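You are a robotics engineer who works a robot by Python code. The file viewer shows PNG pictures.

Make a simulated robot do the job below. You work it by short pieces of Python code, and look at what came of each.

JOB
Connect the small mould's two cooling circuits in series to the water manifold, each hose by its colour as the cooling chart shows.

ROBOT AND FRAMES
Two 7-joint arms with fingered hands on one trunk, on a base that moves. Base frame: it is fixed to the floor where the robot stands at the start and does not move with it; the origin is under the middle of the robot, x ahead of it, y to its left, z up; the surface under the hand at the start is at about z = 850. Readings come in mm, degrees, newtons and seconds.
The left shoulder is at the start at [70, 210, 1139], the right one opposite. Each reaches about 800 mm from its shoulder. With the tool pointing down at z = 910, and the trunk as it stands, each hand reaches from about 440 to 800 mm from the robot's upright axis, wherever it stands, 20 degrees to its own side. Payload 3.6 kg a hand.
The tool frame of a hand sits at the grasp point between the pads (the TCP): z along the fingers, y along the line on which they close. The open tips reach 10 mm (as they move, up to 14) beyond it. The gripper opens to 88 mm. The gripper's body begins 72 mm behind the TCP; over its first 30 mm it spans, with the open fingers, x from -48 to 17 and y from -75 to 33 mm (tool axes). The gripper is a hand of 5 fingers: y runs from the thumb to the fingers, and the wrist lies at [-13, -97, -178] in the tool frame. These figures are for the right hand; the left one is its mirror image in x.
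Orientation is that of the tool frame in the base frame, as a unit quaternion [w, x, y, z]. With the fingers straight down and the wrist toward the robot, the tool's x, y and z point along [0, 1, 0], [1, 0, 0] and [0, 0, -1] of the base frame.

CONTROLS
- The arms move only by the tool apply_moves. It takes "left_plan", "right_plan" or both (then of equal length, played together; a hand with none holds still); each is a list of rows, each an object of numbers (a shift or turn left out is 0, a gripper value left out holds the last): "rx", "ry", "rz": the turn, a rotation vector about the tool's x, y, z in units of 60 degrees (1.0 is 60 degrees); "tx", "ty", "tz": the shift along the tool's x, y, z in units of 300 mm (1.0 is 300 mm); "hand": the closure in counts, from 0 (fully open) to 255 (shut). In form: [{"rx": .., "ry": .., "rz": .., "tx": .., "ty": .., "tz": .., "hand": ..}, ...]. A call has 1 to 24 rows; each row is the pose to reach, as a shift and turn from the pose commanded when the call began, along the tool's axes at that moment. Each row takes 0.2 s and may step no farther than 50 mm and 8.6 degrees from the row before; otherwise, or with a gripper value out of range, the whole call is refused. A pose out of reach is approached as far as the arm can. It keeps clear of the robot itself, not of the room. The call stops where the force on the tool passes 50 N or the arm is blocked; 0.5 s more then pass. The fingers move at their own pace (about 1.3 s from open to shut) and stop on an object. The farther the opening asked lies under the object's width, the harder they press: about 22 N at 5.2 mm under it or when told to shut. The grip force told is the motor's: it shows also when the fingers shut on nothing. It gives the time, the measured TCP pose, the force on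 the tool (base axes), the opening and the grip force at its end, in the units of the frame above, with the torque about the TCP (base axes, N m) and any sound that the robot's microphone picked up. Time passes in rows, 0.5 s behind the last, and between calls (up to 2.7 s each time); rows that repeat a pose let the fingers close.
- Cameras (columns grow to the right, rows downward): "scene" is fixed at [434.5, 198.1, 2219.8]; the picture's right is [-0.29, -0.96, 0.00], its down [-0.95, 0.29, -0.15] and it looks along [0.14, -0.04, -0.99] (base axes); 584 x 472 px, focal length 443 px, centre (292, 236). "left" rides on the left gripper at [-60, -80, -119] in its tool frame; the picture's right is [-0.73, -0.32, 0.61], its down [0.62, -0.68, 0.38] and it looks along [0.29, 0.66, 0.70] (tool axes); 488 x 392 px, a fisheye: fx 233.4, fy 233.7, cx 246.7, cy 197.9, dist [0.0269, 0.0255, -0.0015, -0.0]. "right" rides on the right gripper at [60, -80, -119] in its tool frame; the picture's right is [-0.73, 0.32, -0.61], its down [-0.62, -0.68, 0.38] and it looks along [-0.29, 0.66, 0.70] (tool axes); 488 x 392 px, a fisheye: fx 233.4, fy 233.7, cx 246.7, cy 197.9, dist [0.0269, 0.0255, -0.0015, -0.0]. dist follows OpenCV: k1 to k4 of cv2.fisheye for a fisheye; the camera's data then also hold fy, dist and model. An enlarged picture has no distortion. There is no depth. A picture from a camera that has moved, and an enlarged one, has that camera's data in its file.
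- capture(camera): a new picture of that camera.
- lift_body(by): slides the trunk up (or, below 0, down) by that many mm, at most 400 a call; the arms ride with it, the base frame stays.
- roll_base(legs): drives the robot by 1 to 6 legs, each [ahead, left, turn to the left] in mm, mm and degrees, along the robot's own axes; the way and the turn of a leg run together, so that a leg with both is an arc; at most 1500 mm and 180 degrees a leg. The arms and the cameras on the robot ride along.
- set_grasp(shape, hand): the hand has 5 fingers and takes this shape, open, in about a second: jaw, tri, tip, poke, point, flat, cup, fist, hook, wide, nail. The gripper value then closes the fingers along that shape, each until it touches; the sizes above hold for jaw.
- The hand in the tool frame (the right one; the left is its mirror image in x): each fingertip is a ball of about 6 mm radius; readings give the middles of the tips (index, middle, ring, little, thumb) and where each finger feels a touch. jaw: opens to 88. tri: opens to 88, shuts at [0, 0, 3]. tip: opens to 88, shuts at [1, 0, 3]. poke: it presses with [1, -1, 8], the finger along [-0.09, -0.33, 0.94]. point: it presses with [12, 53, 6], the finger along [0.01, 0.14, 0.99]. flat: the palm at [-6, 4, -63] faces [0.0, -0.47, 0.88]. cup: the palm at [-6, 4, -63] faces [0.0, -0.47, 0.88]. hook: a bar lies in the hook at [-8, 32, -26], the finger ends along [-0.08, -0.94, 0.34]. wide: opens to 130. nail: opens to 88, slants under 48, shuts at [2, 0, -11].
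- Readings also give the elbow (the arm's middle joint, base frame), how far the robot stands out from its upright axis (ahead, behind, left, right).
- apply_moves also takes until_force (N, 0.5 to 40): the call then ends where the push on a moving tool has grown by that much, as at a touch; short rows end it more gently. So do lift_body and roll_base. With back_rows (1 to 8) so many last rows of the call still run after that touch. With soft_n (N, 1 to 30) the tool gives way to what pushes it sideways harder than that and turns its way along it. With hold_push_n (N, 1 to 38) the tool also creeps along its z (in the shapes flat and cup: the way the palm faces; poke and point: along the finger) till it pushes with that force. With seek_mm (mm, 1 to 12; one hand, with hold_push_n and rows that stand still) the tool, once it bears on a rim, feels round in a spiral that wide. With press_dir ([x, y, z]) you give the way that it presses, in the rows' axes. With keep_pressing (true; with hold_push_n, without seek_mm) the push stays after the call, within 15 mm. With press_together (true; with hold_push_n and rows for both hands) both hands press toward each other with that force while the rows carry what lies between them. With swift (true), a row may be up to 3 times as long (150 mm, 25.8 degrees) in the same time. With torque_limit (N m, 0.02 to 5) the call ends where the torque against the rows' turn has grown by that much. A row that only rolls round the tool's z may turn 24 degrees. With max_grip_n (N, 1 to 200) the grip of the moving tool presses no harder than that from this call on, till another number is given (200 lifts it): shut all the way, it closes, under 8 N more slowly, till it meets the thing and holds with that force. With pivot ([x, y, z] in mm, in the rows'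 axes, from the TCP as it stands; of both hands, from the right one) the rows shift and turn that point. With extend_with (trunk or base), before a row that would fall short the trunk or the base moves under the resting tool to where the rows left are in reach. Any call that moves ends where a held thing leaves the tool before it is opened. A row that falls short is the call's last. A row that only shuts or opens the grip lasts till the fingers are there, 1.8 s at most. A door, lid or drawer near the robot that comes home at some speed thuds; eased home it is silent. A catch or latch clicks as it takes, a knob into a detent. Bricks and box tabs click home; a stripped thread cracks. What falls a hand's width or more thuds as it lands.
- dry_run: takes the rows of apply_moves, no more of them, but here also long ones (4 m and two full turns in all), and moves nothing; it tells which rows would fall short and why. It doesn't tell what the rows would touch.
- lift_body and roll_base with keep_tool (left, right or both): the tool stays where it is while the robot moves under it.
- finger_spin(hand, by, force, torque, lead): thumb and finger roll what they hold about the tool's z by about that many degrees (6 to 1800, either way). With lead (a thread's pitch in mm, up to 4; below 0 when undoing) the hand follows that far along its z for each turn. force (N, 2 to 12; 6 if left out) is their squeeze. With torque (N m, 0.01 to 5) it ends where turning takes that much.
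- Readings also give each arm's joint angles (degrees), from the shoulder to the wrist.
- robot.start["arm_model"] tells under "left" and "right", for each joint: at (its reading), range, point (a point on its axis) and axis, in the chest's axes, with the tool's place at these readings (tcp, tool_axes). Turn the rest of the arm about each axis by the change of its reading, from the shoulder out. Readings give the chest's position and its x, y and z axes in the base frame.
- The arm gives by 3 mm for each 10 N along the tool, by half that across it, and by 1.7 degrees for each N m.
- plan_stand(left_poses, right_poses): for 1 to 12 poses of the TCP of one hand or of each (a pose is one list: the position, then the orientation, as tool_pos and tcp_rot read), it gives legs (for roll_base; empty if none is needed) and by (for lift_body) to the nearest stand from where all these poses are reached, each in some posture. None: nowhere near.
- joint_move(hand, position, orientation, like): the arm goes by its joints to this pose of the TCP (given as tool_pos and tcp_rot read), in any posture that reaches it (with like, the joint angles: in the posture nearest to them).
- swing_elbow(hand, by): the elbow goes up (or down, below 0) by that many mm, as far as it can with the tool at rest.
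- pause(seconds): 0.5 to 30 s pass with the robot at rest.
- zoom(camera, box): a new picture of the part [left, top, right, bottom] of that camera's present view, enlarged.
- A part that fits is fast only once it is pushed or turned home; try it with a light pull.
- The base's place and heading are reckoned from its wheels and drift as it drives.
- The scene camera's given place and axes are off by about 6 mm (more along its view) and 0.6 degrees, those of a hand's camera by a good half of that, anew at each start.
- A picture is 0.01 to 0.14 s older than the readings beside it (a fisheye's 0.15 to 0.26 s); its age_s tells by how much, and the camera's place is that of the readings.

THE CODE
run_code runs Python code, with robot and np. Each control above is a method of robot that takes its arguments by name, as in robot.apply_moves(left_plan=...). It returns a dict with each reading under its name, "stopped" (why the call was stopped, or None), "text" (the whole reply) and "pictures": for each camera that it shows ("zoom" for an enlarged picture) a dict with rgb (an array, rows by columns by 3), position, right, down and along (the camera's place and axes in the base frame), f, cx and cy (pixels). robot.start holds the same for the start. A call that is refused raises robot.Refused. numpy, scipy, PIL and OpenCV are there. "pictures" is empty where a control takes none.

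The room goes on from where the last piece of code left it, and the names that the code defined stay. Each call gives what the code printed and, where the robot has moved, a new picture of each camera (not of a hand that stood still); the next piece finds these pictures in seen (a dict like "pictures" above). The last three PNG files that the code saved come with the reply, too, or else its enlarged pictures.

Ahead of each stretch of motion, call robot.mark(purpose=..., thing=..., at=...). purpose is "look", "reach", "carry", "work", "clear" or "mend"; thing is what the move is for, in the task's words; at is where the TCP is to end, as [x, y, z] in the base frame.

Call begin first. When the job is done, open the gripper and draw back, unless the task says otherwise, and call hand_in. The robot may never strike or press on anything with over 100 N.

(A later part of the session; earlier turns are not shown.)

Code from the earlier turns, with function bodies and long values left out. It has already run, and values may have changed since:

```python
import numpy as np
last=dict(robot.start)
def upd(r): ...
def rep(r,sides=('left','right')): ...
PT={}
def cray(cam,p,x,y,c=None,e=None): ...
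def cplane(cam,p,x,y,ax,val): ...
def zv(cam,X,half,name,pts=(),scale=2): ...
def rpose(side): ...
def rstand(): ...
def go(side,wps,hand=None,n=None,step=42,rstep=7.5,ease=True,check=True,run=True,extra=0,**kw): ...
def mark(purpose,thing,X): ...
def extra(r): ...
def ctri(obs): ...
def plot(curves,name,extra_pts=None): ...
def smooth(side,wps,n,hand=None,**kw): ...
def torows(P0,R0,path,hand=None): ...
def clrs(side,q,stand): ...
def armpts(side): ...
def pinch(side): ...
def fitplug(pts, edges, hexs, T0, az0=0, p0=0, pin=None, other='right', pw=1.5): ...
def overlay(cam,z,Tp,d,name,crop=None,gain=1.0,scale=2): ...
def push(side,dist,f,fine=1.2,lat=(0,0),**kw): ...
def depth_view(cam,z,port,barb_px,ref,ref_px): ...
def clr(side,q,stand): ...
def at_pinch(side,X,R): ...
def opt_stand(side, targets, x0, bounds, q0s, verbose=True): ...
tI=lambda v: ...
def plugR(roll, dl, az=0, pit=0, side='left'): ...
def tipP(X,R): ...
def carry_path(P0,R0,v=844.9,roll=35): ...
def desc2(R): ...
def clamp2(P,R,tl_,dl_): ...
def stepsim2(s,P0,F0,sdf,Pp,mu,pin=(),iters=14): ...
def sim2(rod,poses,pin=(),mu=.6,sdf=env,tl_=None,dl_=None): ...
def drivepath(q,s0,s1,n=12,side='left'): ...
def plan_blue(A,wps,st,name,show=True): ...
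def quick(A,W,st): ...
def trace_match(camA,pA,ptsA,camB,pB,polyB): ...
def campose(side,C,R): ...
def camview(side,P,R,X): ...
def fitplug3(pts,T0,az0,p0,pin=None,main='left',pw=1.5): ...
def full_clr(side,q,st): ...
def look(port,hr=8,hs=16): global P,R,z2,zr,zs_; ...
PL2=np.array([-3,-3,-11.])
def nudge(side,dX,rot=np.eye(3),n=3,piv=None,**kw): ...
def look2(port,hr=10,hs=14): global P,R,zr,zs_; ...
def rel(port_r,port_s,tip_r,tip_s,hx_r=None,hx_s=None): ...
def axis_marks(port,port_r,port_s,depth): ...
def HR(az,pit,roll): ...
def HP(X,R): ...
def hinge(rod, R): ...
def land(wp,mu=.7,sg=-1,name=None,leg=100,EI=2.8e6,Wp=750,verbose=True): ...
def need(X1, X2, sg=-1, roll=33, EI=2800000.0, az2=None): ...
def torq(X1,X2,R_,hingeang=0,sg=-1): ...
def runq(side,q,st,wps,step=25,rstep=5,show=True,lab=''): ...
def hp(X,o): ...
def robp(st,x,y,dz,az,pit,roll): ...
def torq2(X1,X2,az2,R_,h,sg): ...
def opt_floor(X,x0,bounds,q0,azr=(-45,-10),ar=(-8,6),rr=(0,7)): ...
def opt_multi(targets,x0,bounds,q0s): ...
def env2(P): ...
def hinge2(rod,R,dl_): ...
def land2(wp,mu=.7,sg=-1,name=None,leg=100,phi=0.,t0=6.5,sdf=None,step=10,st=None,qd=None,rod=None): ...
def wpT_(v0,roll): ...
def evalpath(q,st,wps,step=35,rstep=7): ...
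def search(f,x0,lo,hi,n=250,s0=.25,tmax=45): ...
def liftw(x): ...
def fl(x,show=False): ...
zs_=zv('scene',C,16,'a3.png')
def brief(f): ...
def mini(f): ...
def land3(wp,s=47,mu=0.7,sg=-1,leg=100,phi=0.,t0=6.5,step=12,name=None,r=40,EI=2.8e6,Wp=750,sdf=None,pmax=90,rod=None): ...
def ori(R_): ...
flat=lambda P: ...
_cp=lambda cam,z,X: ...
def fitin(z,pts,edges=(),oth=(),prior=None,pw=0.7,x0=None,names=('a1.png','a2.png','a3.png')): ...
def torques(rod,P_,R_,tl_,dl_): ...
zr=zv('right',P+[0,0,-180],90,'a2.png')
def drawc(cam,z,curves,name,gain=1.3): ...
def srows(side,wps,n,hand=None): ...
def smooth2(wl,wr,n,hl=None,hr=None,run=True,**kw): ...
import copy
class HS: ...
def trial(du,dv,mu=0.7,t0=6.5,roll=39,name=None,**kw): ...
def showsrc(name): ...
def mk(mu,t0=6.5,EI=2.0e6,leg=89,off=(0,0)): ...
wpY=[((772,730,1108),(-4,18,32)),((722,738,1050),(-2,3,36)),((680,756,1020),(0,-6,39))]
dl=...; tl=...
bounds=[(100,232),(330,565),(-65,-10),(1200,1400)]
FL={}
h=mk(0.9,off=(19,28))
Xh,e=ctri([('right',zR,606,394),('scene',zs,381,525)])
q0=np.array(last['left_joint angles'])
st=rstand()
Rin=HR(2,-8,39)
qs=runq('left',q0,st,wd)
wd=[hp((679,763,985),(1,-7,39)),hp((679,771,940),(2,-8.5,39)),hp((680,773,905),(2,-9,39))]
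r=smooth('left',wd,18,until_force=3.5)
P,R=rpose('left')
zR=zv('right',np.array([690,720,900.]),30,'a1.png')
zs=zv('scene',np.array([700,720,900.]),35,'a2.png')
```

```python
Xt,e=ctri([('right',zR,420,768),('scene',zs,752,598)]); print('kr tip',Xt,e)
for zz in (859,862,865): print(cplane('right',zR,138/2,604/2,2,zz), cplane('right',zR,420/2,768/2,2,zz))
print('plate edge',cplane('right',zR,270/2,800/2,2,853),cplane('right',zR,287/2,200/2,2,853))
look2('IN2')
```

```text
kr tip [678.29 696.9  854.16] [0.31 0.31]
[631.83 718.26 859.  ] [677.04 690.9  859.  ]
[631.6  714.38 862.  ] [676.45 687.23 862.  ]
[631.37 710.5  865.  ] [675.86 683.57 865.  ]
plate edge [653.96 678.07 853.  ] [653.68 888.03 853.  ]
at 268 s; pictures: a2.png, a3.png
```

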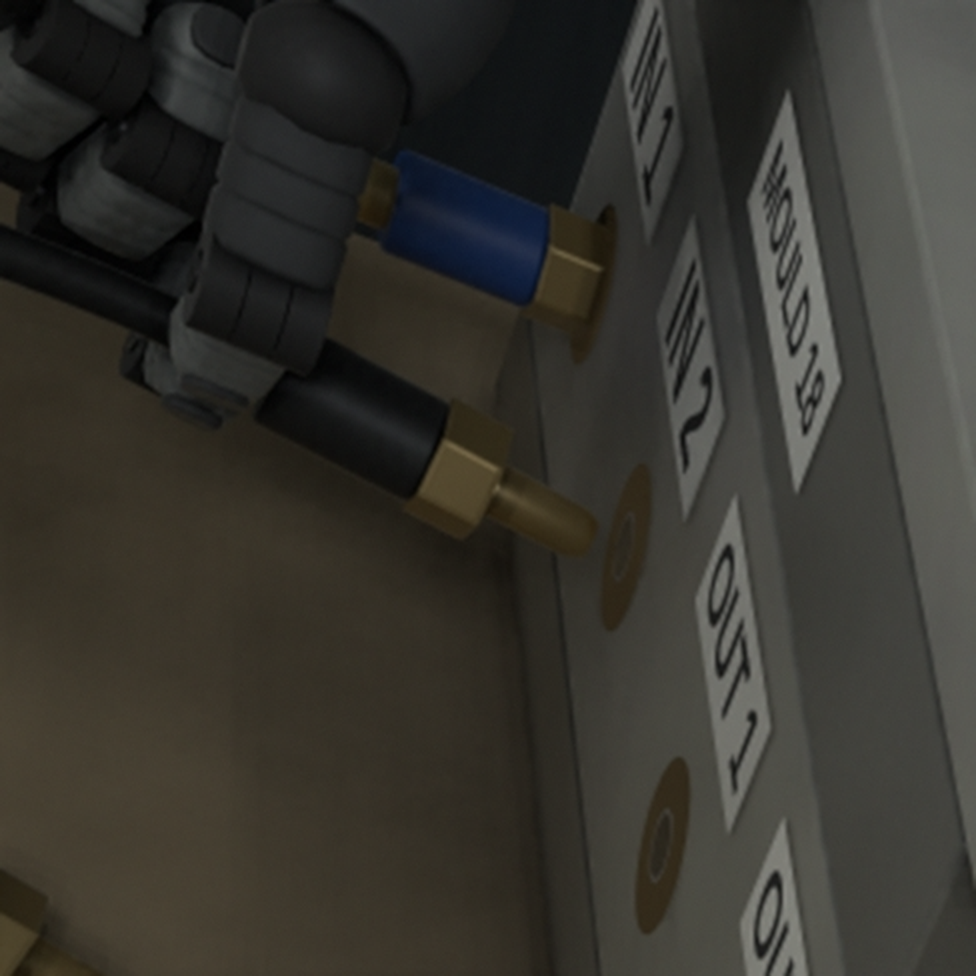

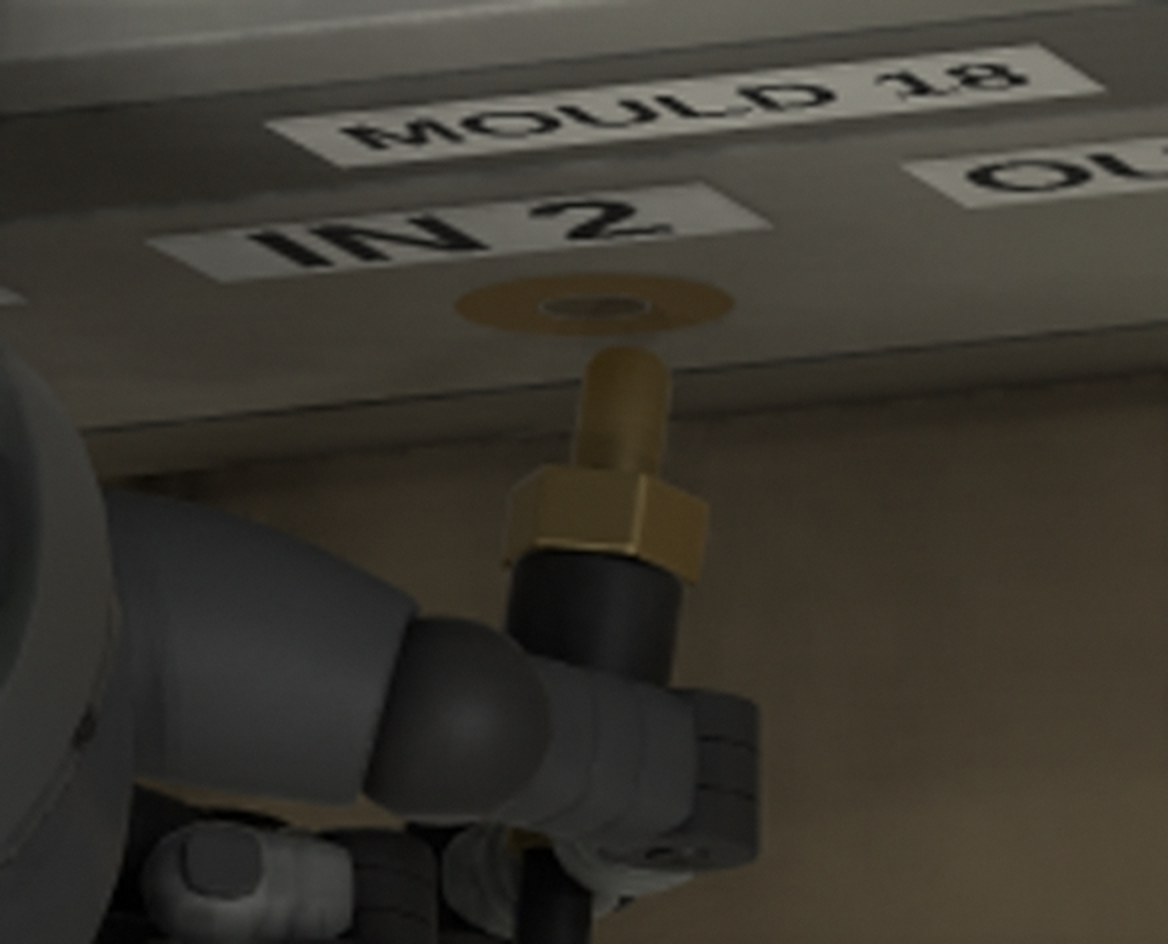

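```python
for X in ((634,711,861),(647,705,860),(655,703,858)):
    for ar,azr in (((-30,8),(-45,0)),((-20,8),(-35,-10))):
        FL[X,ar]=opt_floor(np.array(X,float),(225,530,-48,1330),bounds,np.array([35,84,-99,119,50,-69,163.]),azr=azr,ar=ar,rr=(-5,14))
d_=rel((626,547),(596,306),(592,541),(628,355),(492,488),(612,492))
```

```text
[634. 711. 861.] score 23.0 st [ 232.  524.  -60. 1319.] q [  25.   90. -102.  117.   55.  -64.  151.] az,a,roll [-33. -30.   9.] jm 17 (23, 21, 27) elb [ 718.  720. 1289.] eq 0.0
[634. 711. 861.] score 15.7 st [ 232.  544.  -51. 1321.] q [ 33.  85. -99. 118.  56. -71. 162.] az,a,roll [-19. -20.   9.] jm 10 (16, 14, 25) elb [ 689.  798. 1272.] eq 0.0
[647. 705. 860.] score 23.5 st [ 232.  519.  -65. 1340.] q [  24.   88. -109.  113.   49.  -56.  151.] az,a,roll [-42. -30.  11.] jm 21 (24, 22, 27) elb [ 732.  670. 1301.] eq 0.0
[647. 705. 860.] score 18.5 st [ 230.  523.  -53. 1337.] q [  30.   88. -102.  115.   50.  -59.  153.] az,a,roll [-30. -20.  14.] jm 19 (19, 17, 25) elb [ 694.  765. 1299.] eq 0.0
[655. 703. 858.] score 23.9 st [ 232.  542.  -65. 1342.] q [  26.   87. -108.  113.   48.  -60.  153.] az,a,roll [-43. -28.  10.] jm 19 (24, 22, 27) elb [ 734.  687. 1296.] eq 0.0
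[655. 703. 858.] score 20.4 st [ 232.  540.  -60. 1344.] q [  27.   87. -106.  114.   46.  -56.  158.] az,a,roll [-35. -20.  12.] jm 14 (20, 18, 25) elb [ 719.  731. 1303.] eq 0.0
tip-port [-5.19 -3.18  1.  ] [0.17 0.17]
len 13.8 az -5.9 pitch -8.2
at 268 s; pictures: none, as the robot has not moved
```

```python
def axis2(r1,r2,s1,s2,zr_=None,zs2=None):
    zr_=zr if zr_ is None else zr_; zs2=zs_ if zs2 is None else zs2
    n1=np.cross(cray('right',zr_,r1[0]/2,r1[1]/2)[1],cray('right',zr_,r2[0]/2,r2[1]/2)[1])
    n2=np.cross(cray('scene',zs2,s1[0]/2,s1[1]/2)[1],cray('scene',zs2,s2[0]/2,s2[1]/2)[1])
    d=np.cross(n1,n2); d/=np.linalg.norm(d); d*=np.sign(d[0])
    print('az',round(np.degrees(np.arctan2(d[1],d[0])),1),'pitch',round(np.degrees(np.arcsin(d[2])),1)); return d
dP=axis2((592,541),(295,378),(628,355),(588,660))
dB=axis2((590,285),(397,200),(596,306),(596-500*np.sin(np.radians(-5.3))*-1*-1,806)) if False else None
axis_marks('IN2',(626,547),(596,306),-5)
P,R=rpose('left'); print(P+R@PL2, ori(R), R.T@dP)
```

```text
az -6.3 pitch -9.2
[679.22 772.51 906.5 ] (np.float64(1.9288953609635964), np.float64(-9.226741661002787), np.float64(39.307975733961136)) [-0.99 -0.11  0.09]
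at 268 s; pictures: a2.png, a3.png
```

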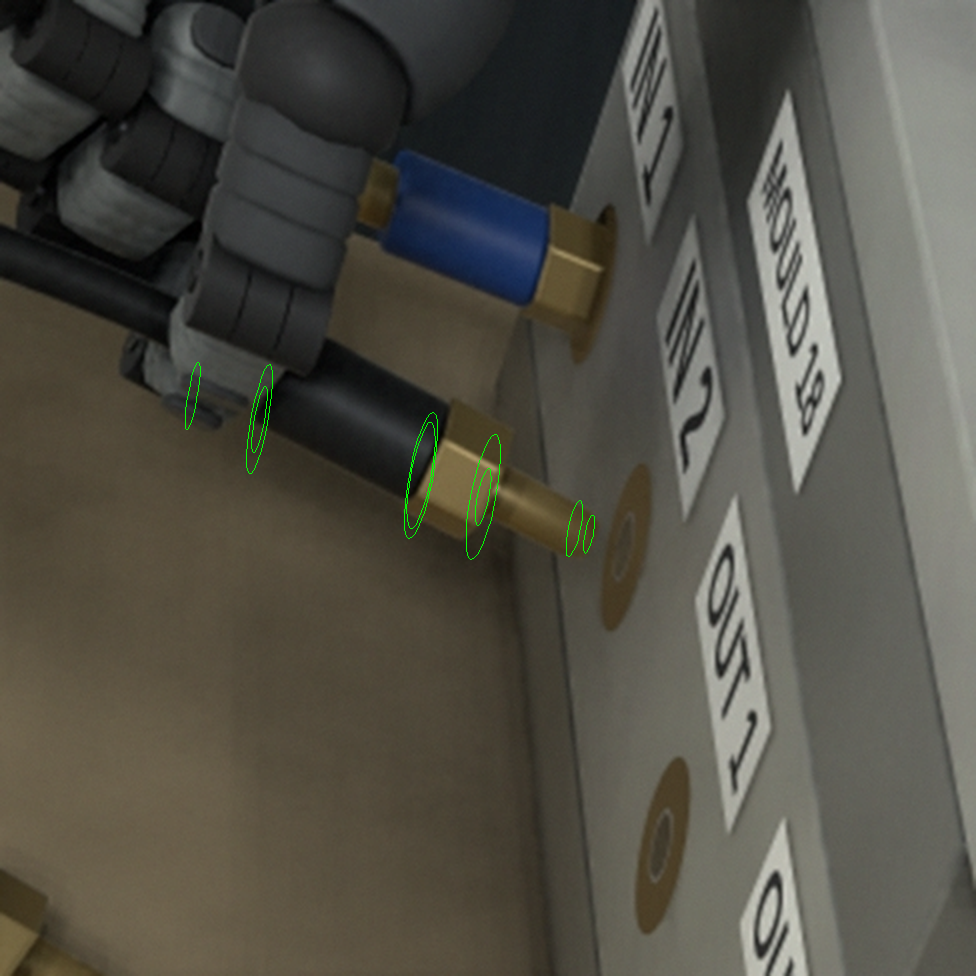

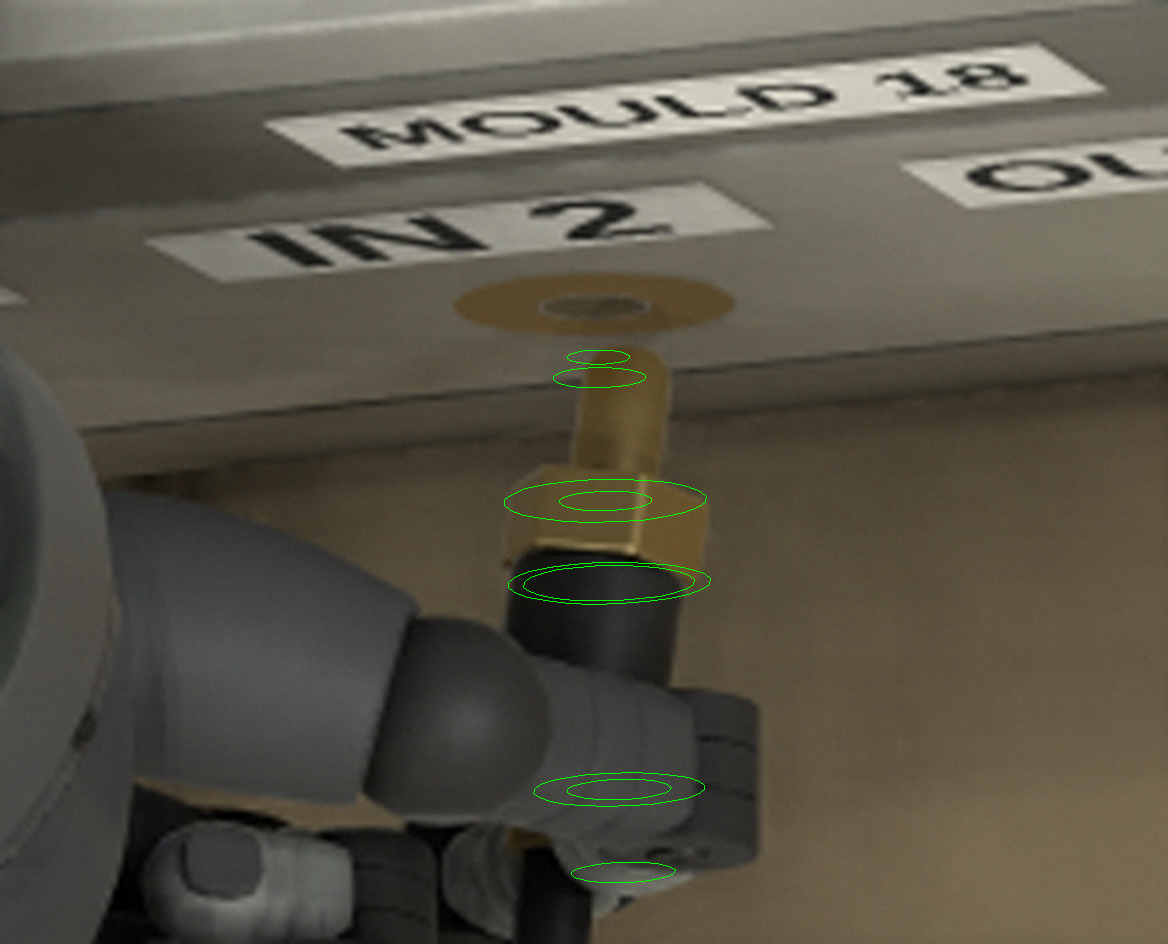

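```python
P,R=rpose('left'); tl=R.T@(PT['IN2']+d_-P); dl=R.T@dP; print(tl,dl)
def tippath(port,items):
    return [(tipP(PT[port]+np.array(o,float),HR(*a)),HR(*a)) for o,a in items]
pth=tippath('IN2',[((-4.5,-1.8,0.6),(2.5,-8.8,39)),((-3,-0.4,0.2),(3,-8.3,39)),((-1.5,0,0),(3.5,-7.7,39)),((0,0,0),(4,-7,39)),((1.5,0,0),(4.6,-6.3,39)),((3,0,0),(5.2,-5.5,39)),((4.5,0,0),(5.8,-4.6,39)),((6,0,0),(6.4,-3.6,39))])
q0=np.array(last['left_joint angles']); st=rstand()
qs=runq('left',q0,st,pth+tippath('IN2',[((14,0,0),(7,-2,39))]),step=3,rstep=1)
print(pth[-1][1]@dl)
rows=torows(P,R,pth); t=robot.dry_run(left_plan=rows)['text']; print(t.split('\n')[0]); assert 'every row is in reach' in t
mark('work','black hose plug into IN 2',pth[-1][0])
r=upd(robot.apply_moves(left_plan=rows,until_force=3)); rep(r,('left',)); print(extra(r))
look2('IN2'); print(P+R@tl-PT['IN2'])
```

```text
[-51.95  -6.28 -10.87] [-0.99 -0.11  0.09]
 jm 10 card 2 mould 18 wall 110 err 0.0 q [  55.   88. -135.   72.  154.  -22.   73.]
[ 1.   -0.03 -0.06]
every row is in reach
t 270.3 stopped stopped in row 8 (left hand): the force on the tool changed by as much as was asked; the commanded pose now lies on the row's line, as far along as the tool got stand [ 188.37  406.78  -40.47 1390.1 ]
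left P [693.6  768.42 889.8 ] F [-3.14  0.4  -0.3 ] w 2.9 g 7.1 q [54.4, 88.9, -134.9, 72.3, 152.0, -23.7, 73.6]
['left_touch: [[-3.9, 2.2, -11.8], -, -, -, [-3.1, -5.7, -12.5]]', "left joints allow a turn about the tool's z of: [10.0, -50.0]", "stopped in row 8 (left hand): the force on the tool changed by as much as was asked; the commanded pose now lies on the row's line, as far along as the tool got"]
[ 4.26  0.94 -1.19]
at 270 s; pictures: scene, left, a2.png, a3.png
```

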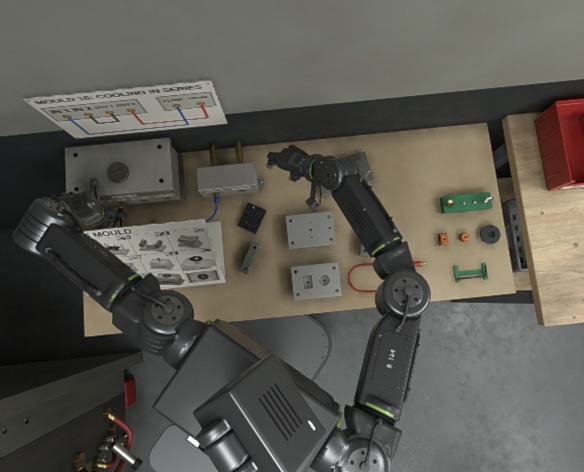

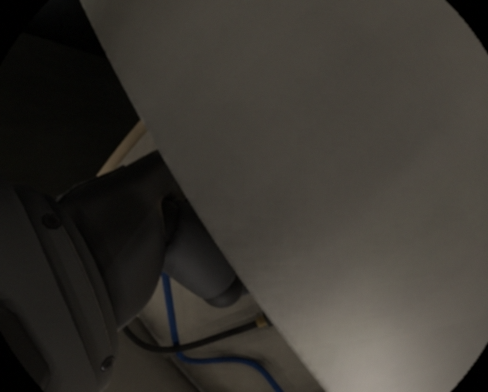

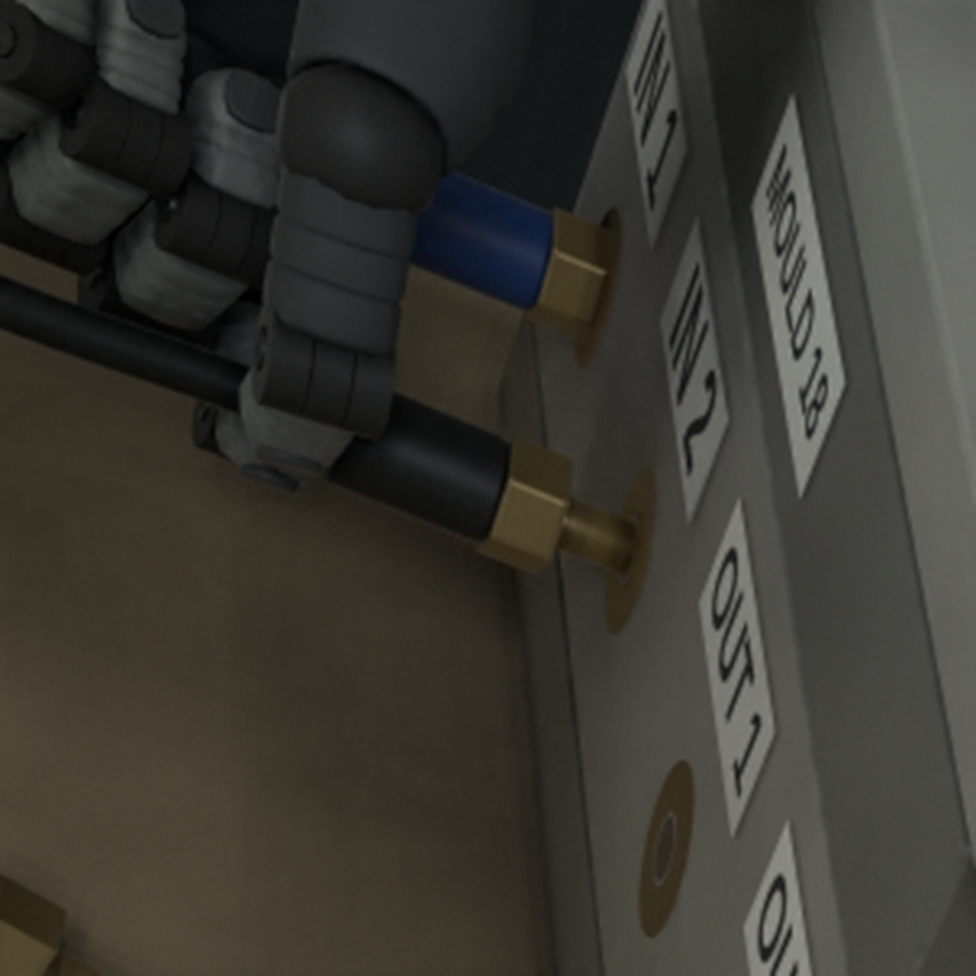

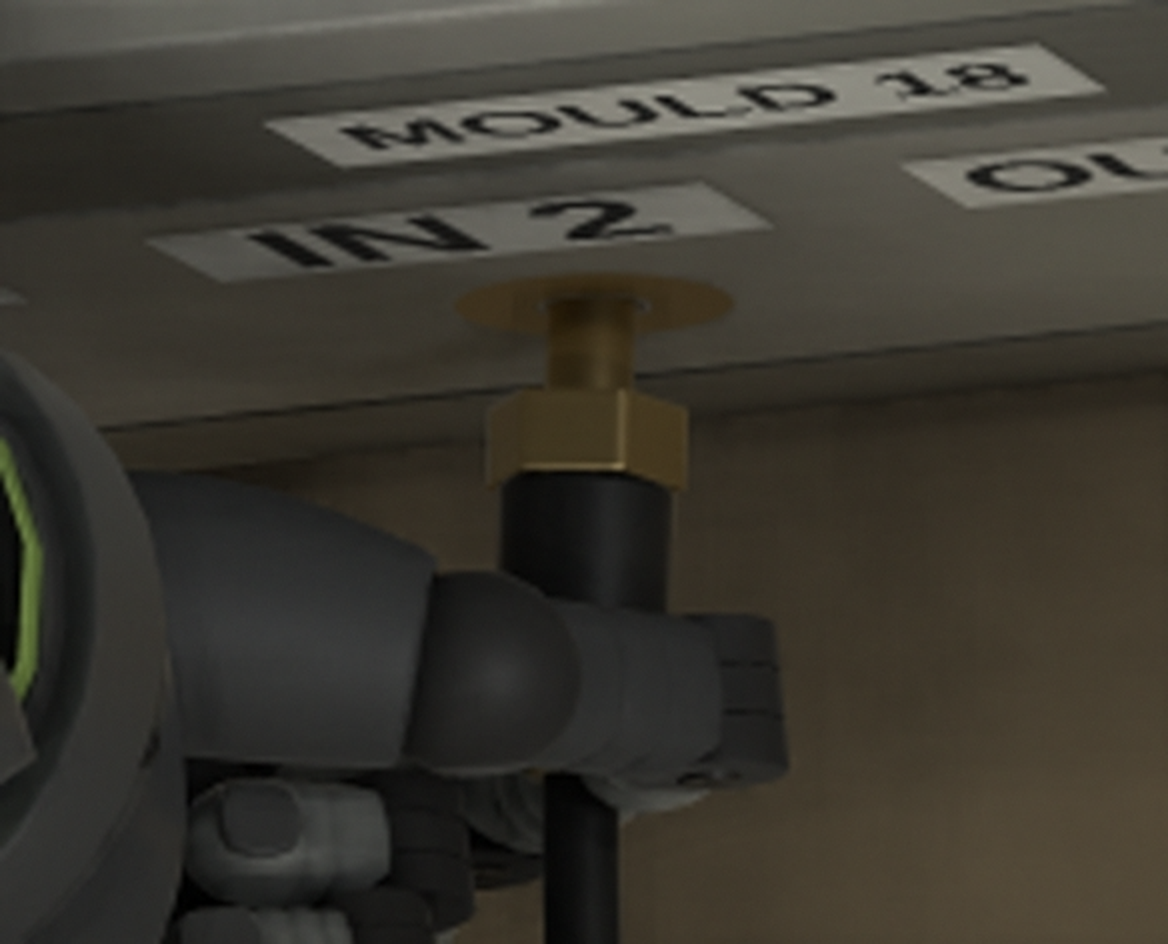

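```python
dP=axis2((628,549),(365,435),(591,305),(583,600))
axis_marks('IN2',(630,550),(596,306),4.5)
zw=zv('right',np.array([700,780,990.]),38,'a1.png')
q0=np.array(last['left_joint angles']); print(clrs('left',q0,rstand()),last['left_fingertips'],last['left_wrist_torque'])
```

```text
az -2.7 pitch -4.0
{'card': (6, 18), 'mould': (21, 25), 'manif': (218, 2), 'wall': (114, 25)} [[-4.6, 4.6, -10.0], [7.0, -3.0, -49.0], [21.9, -4.0, -55.0], [30.5, -4.6, -59.4], [-2.2, -10.2, -11.9]] [-0.01, -0.02, 0.03]
at 270 s; pictures: a2.png, a3.png, a1.png
```

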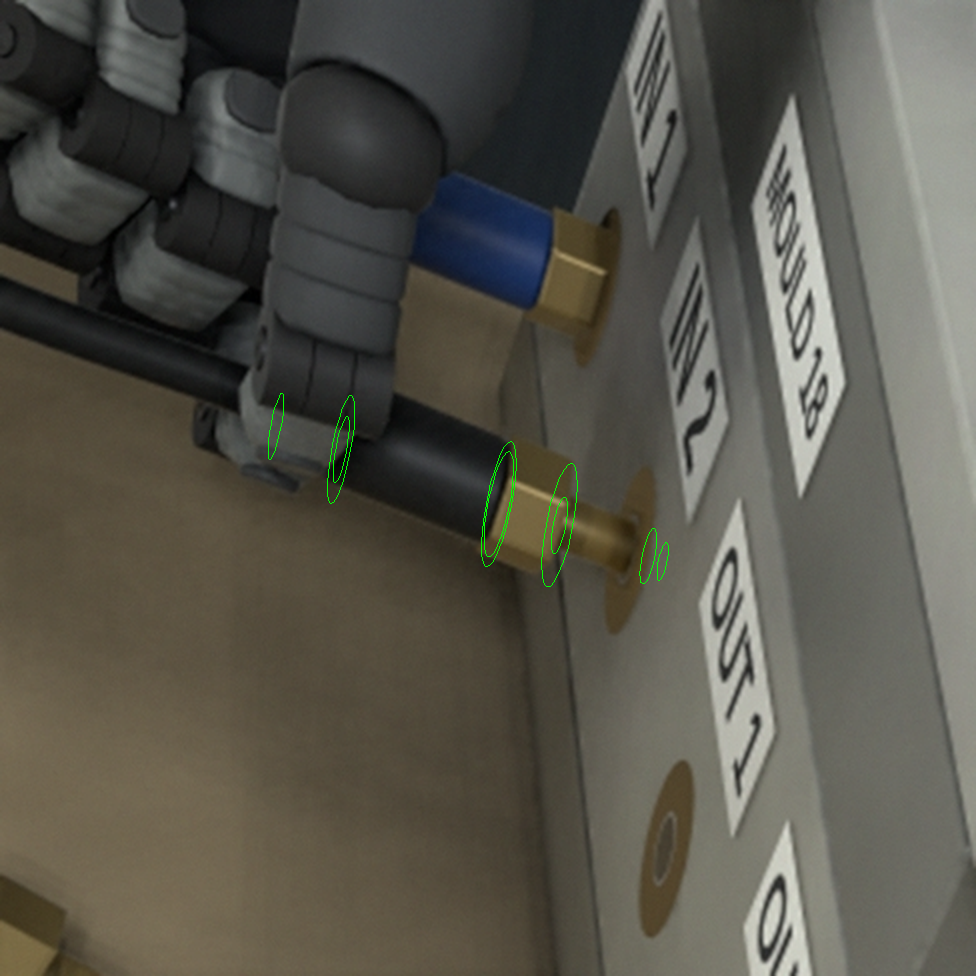

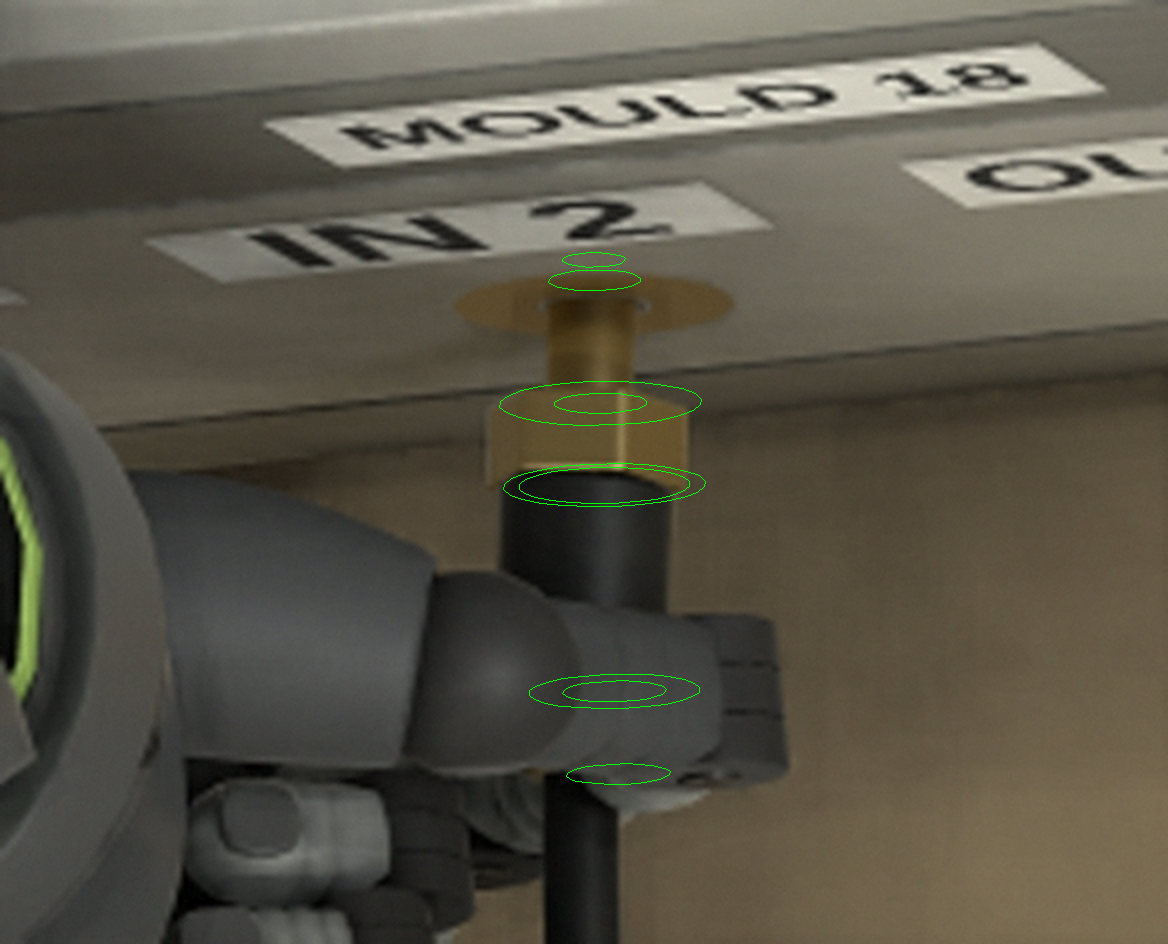

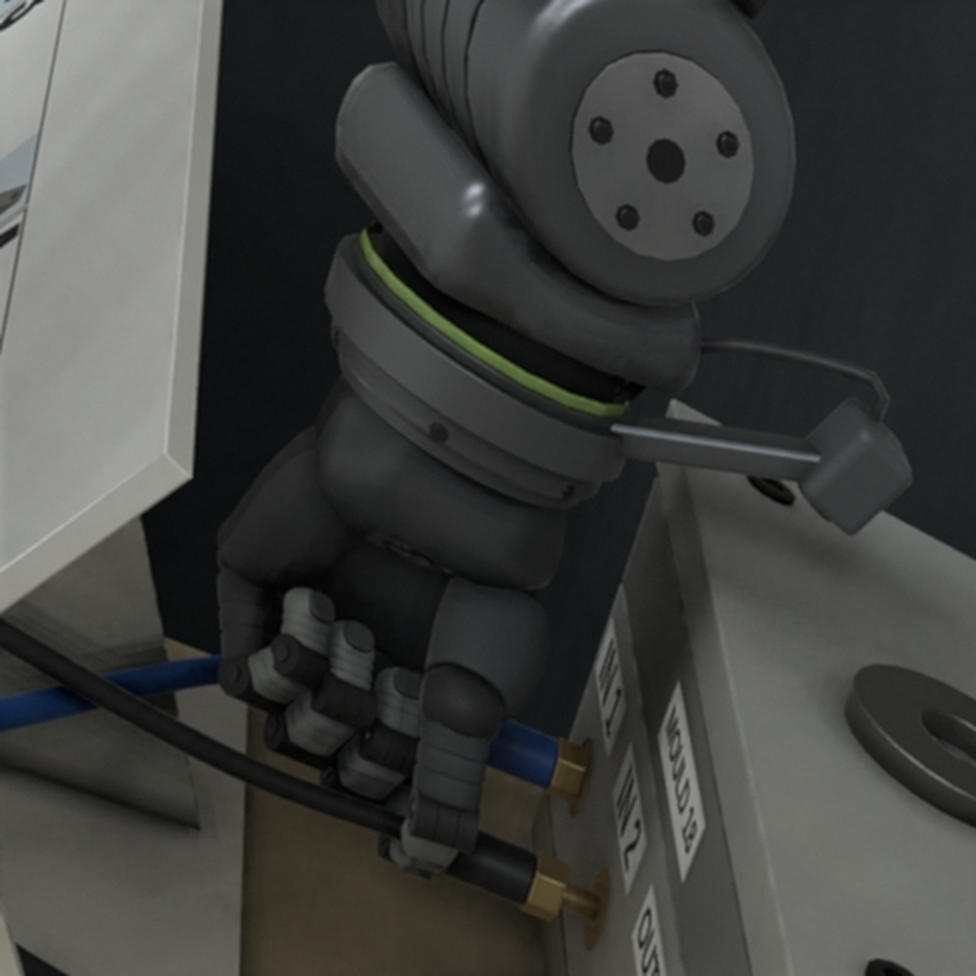

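```python
P,R=rpose('left'); mark('work','black hose plug into IN 2',P+[11,-2,-3])
r=push('left',14.4,18,fine=0.9,lat=(-2.2,-2.8))
look2('IN2')
```

```text
t 274.0 stopped None stand [ 185.64  406.14  -40.45 1389.  ]
left P [701.57 765.71 888.  ] F [-14.49   0.11  -2.1 ] w 2.8 g 7.3 q [48.0, 87.2, -128.0, 69.3, 152.6, -25.8, 73.8]
 tip [745.36 773.04 896.48] ['left_touch: [[-6.3, 3.8, -9.8], -, -, -, [-0.9, -5.8, -13.2]]']
at 274 s; pictures: scene, left, a2.png, a3.png
```

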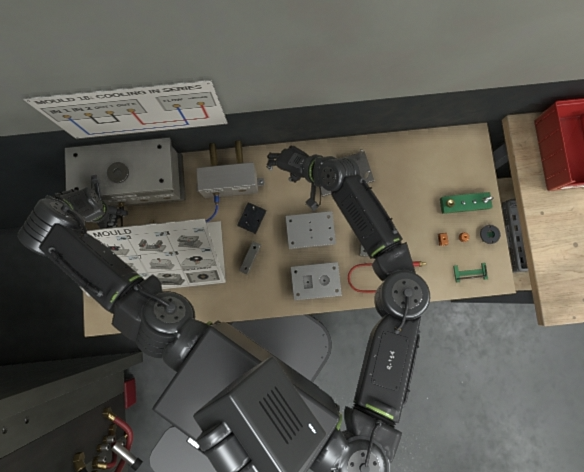

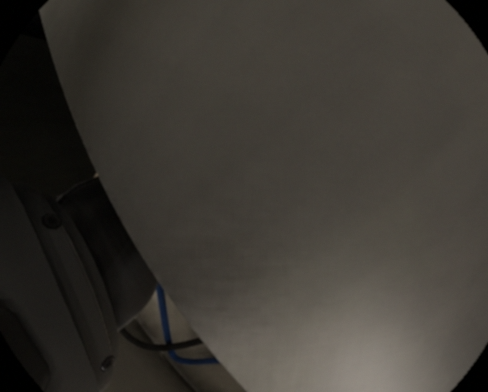

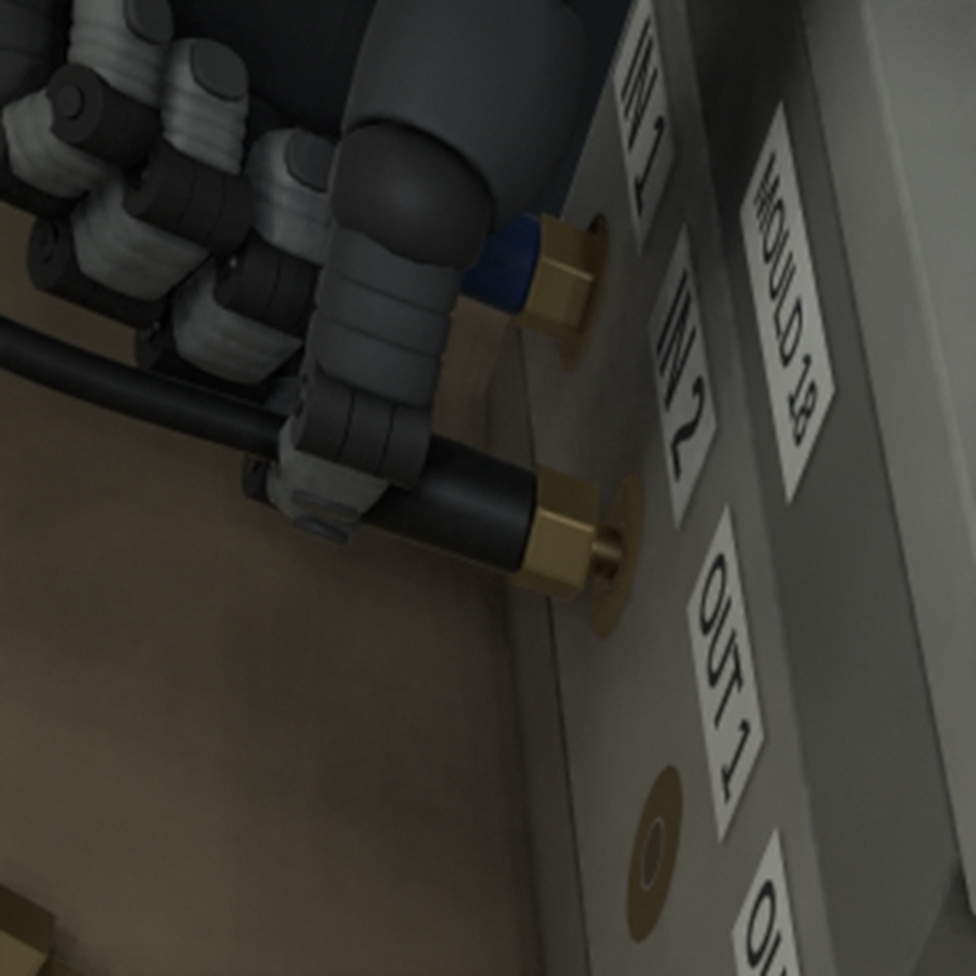

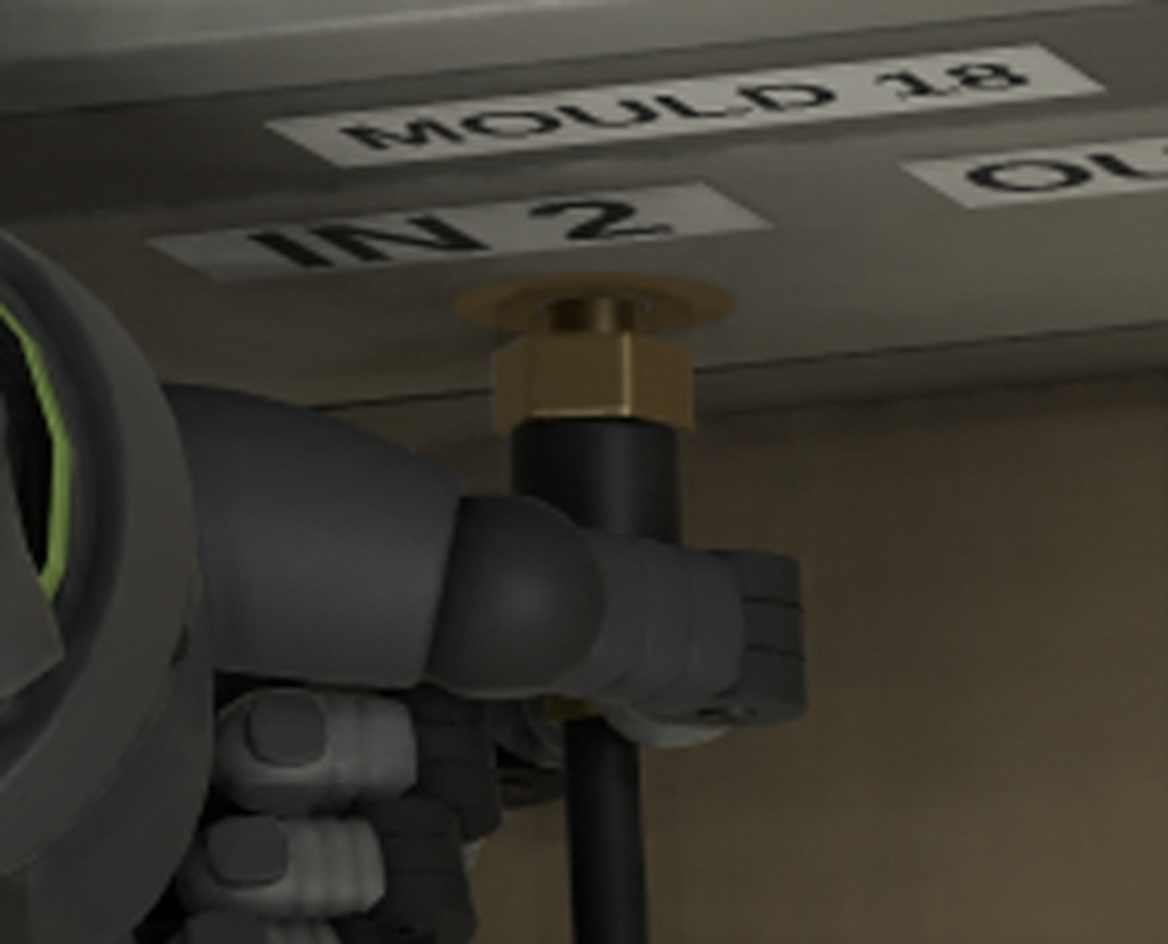

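```python
print(last['left_fingertips']); dP=axis2((610,556),(410,485),(593,305),(598,520))
r=push('left',5.4,9,fine=0.9,lat=(0,0))
print(last['left_fingertips']); look2('IN2')
```

```text
[[-4.3, 5.4, -9.9], [7.0, -3.0, -49.0], [21.9, -4.0, -55.0], [30.5, -4.6, -59.4], [0.0, -10.5, -13.3]]
az -1.6 pitch 0.5
t 275.7 stopped None stand [ 185.19  405.84  -40.46 1389.  ]
left P [706.28 766.13 888.2 ] F [-17.89  -0.26  -1.5 ] w 2.2 g 7.3 q [48.0, 86.7, -127.7, 68.0, 152.9, -26.8, 73.7]
 tip [750.09 773.42 896.58] ['left_touch: [[-6.6, 4.3, -10.5], -, -, -, [-0.3, -5.2, -13.4]]', 'heard: snap']
[[-4.3, 5.4, -9.9], [7.0, -3.0, -49.0], [21.9, -4.0, -55.0], [30.5, -4.6, -59.4], [0.1, -9.4, -13.4]]
at 276 s; pictures: scene, left, a2.png, a3.png
```

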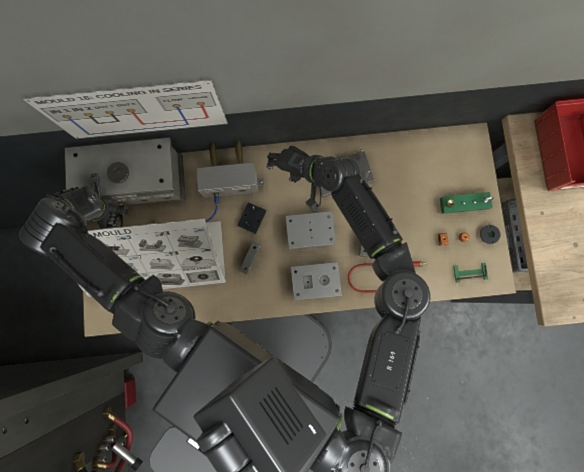

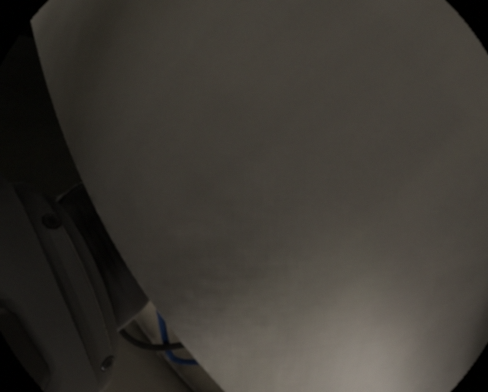

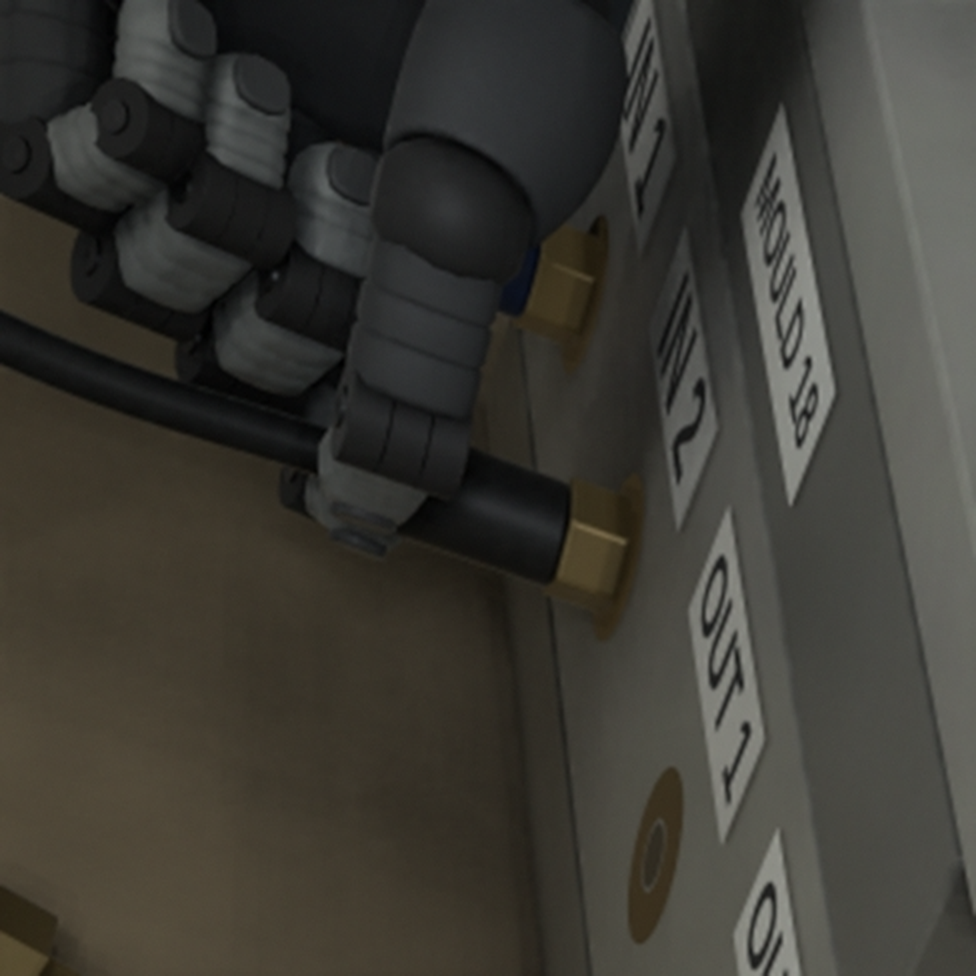

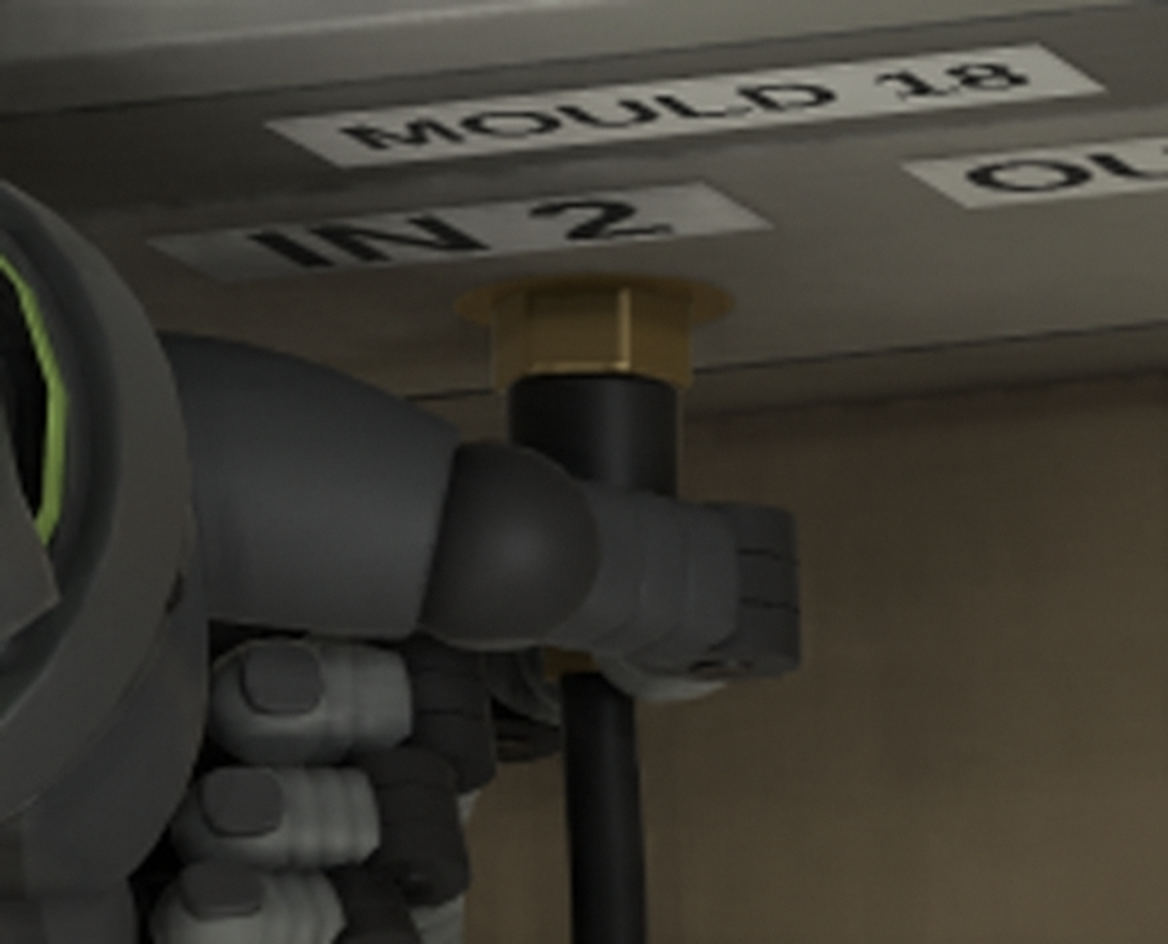

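```python
P,R=rpose('left'); mark('work','black hose plug in IN 2, pull check',P-[6,0,0])
r=push('left',-13,24,fine=2.2)
print(last['left_fingertips']); look2('IN2')
zR=zv('right',np.array([660,700,870.]),22,'a1.png')
```

```text
t 277.6 stopped None stand [ 190.53  405.67  -40.48 1388.4 ]
left P [703.5  765.78 887.4 ] F [ 5.9   0.04 -0.6 ] w 2.3 g 7.1 q [48.0, 88.1, -127.5, 70.7, 151.2, -24.9, 74.5]
 tip [747.28 772.85 896.08] ['left_touch: [[-2.5, 1.7, -11.1], -, -, -, [-3.2, -5.5, -12.7]]']
[[-2.7, 4.3, -10.1], [7.1, -2.6, -46.5], [20.9, -3.6, -53.6], [30.9, -4.9, -58.0], [-1.6, -9.8, -11.5]]
at 278 s; pictures: scene, left, a2.png, a3.png, a1.png
```

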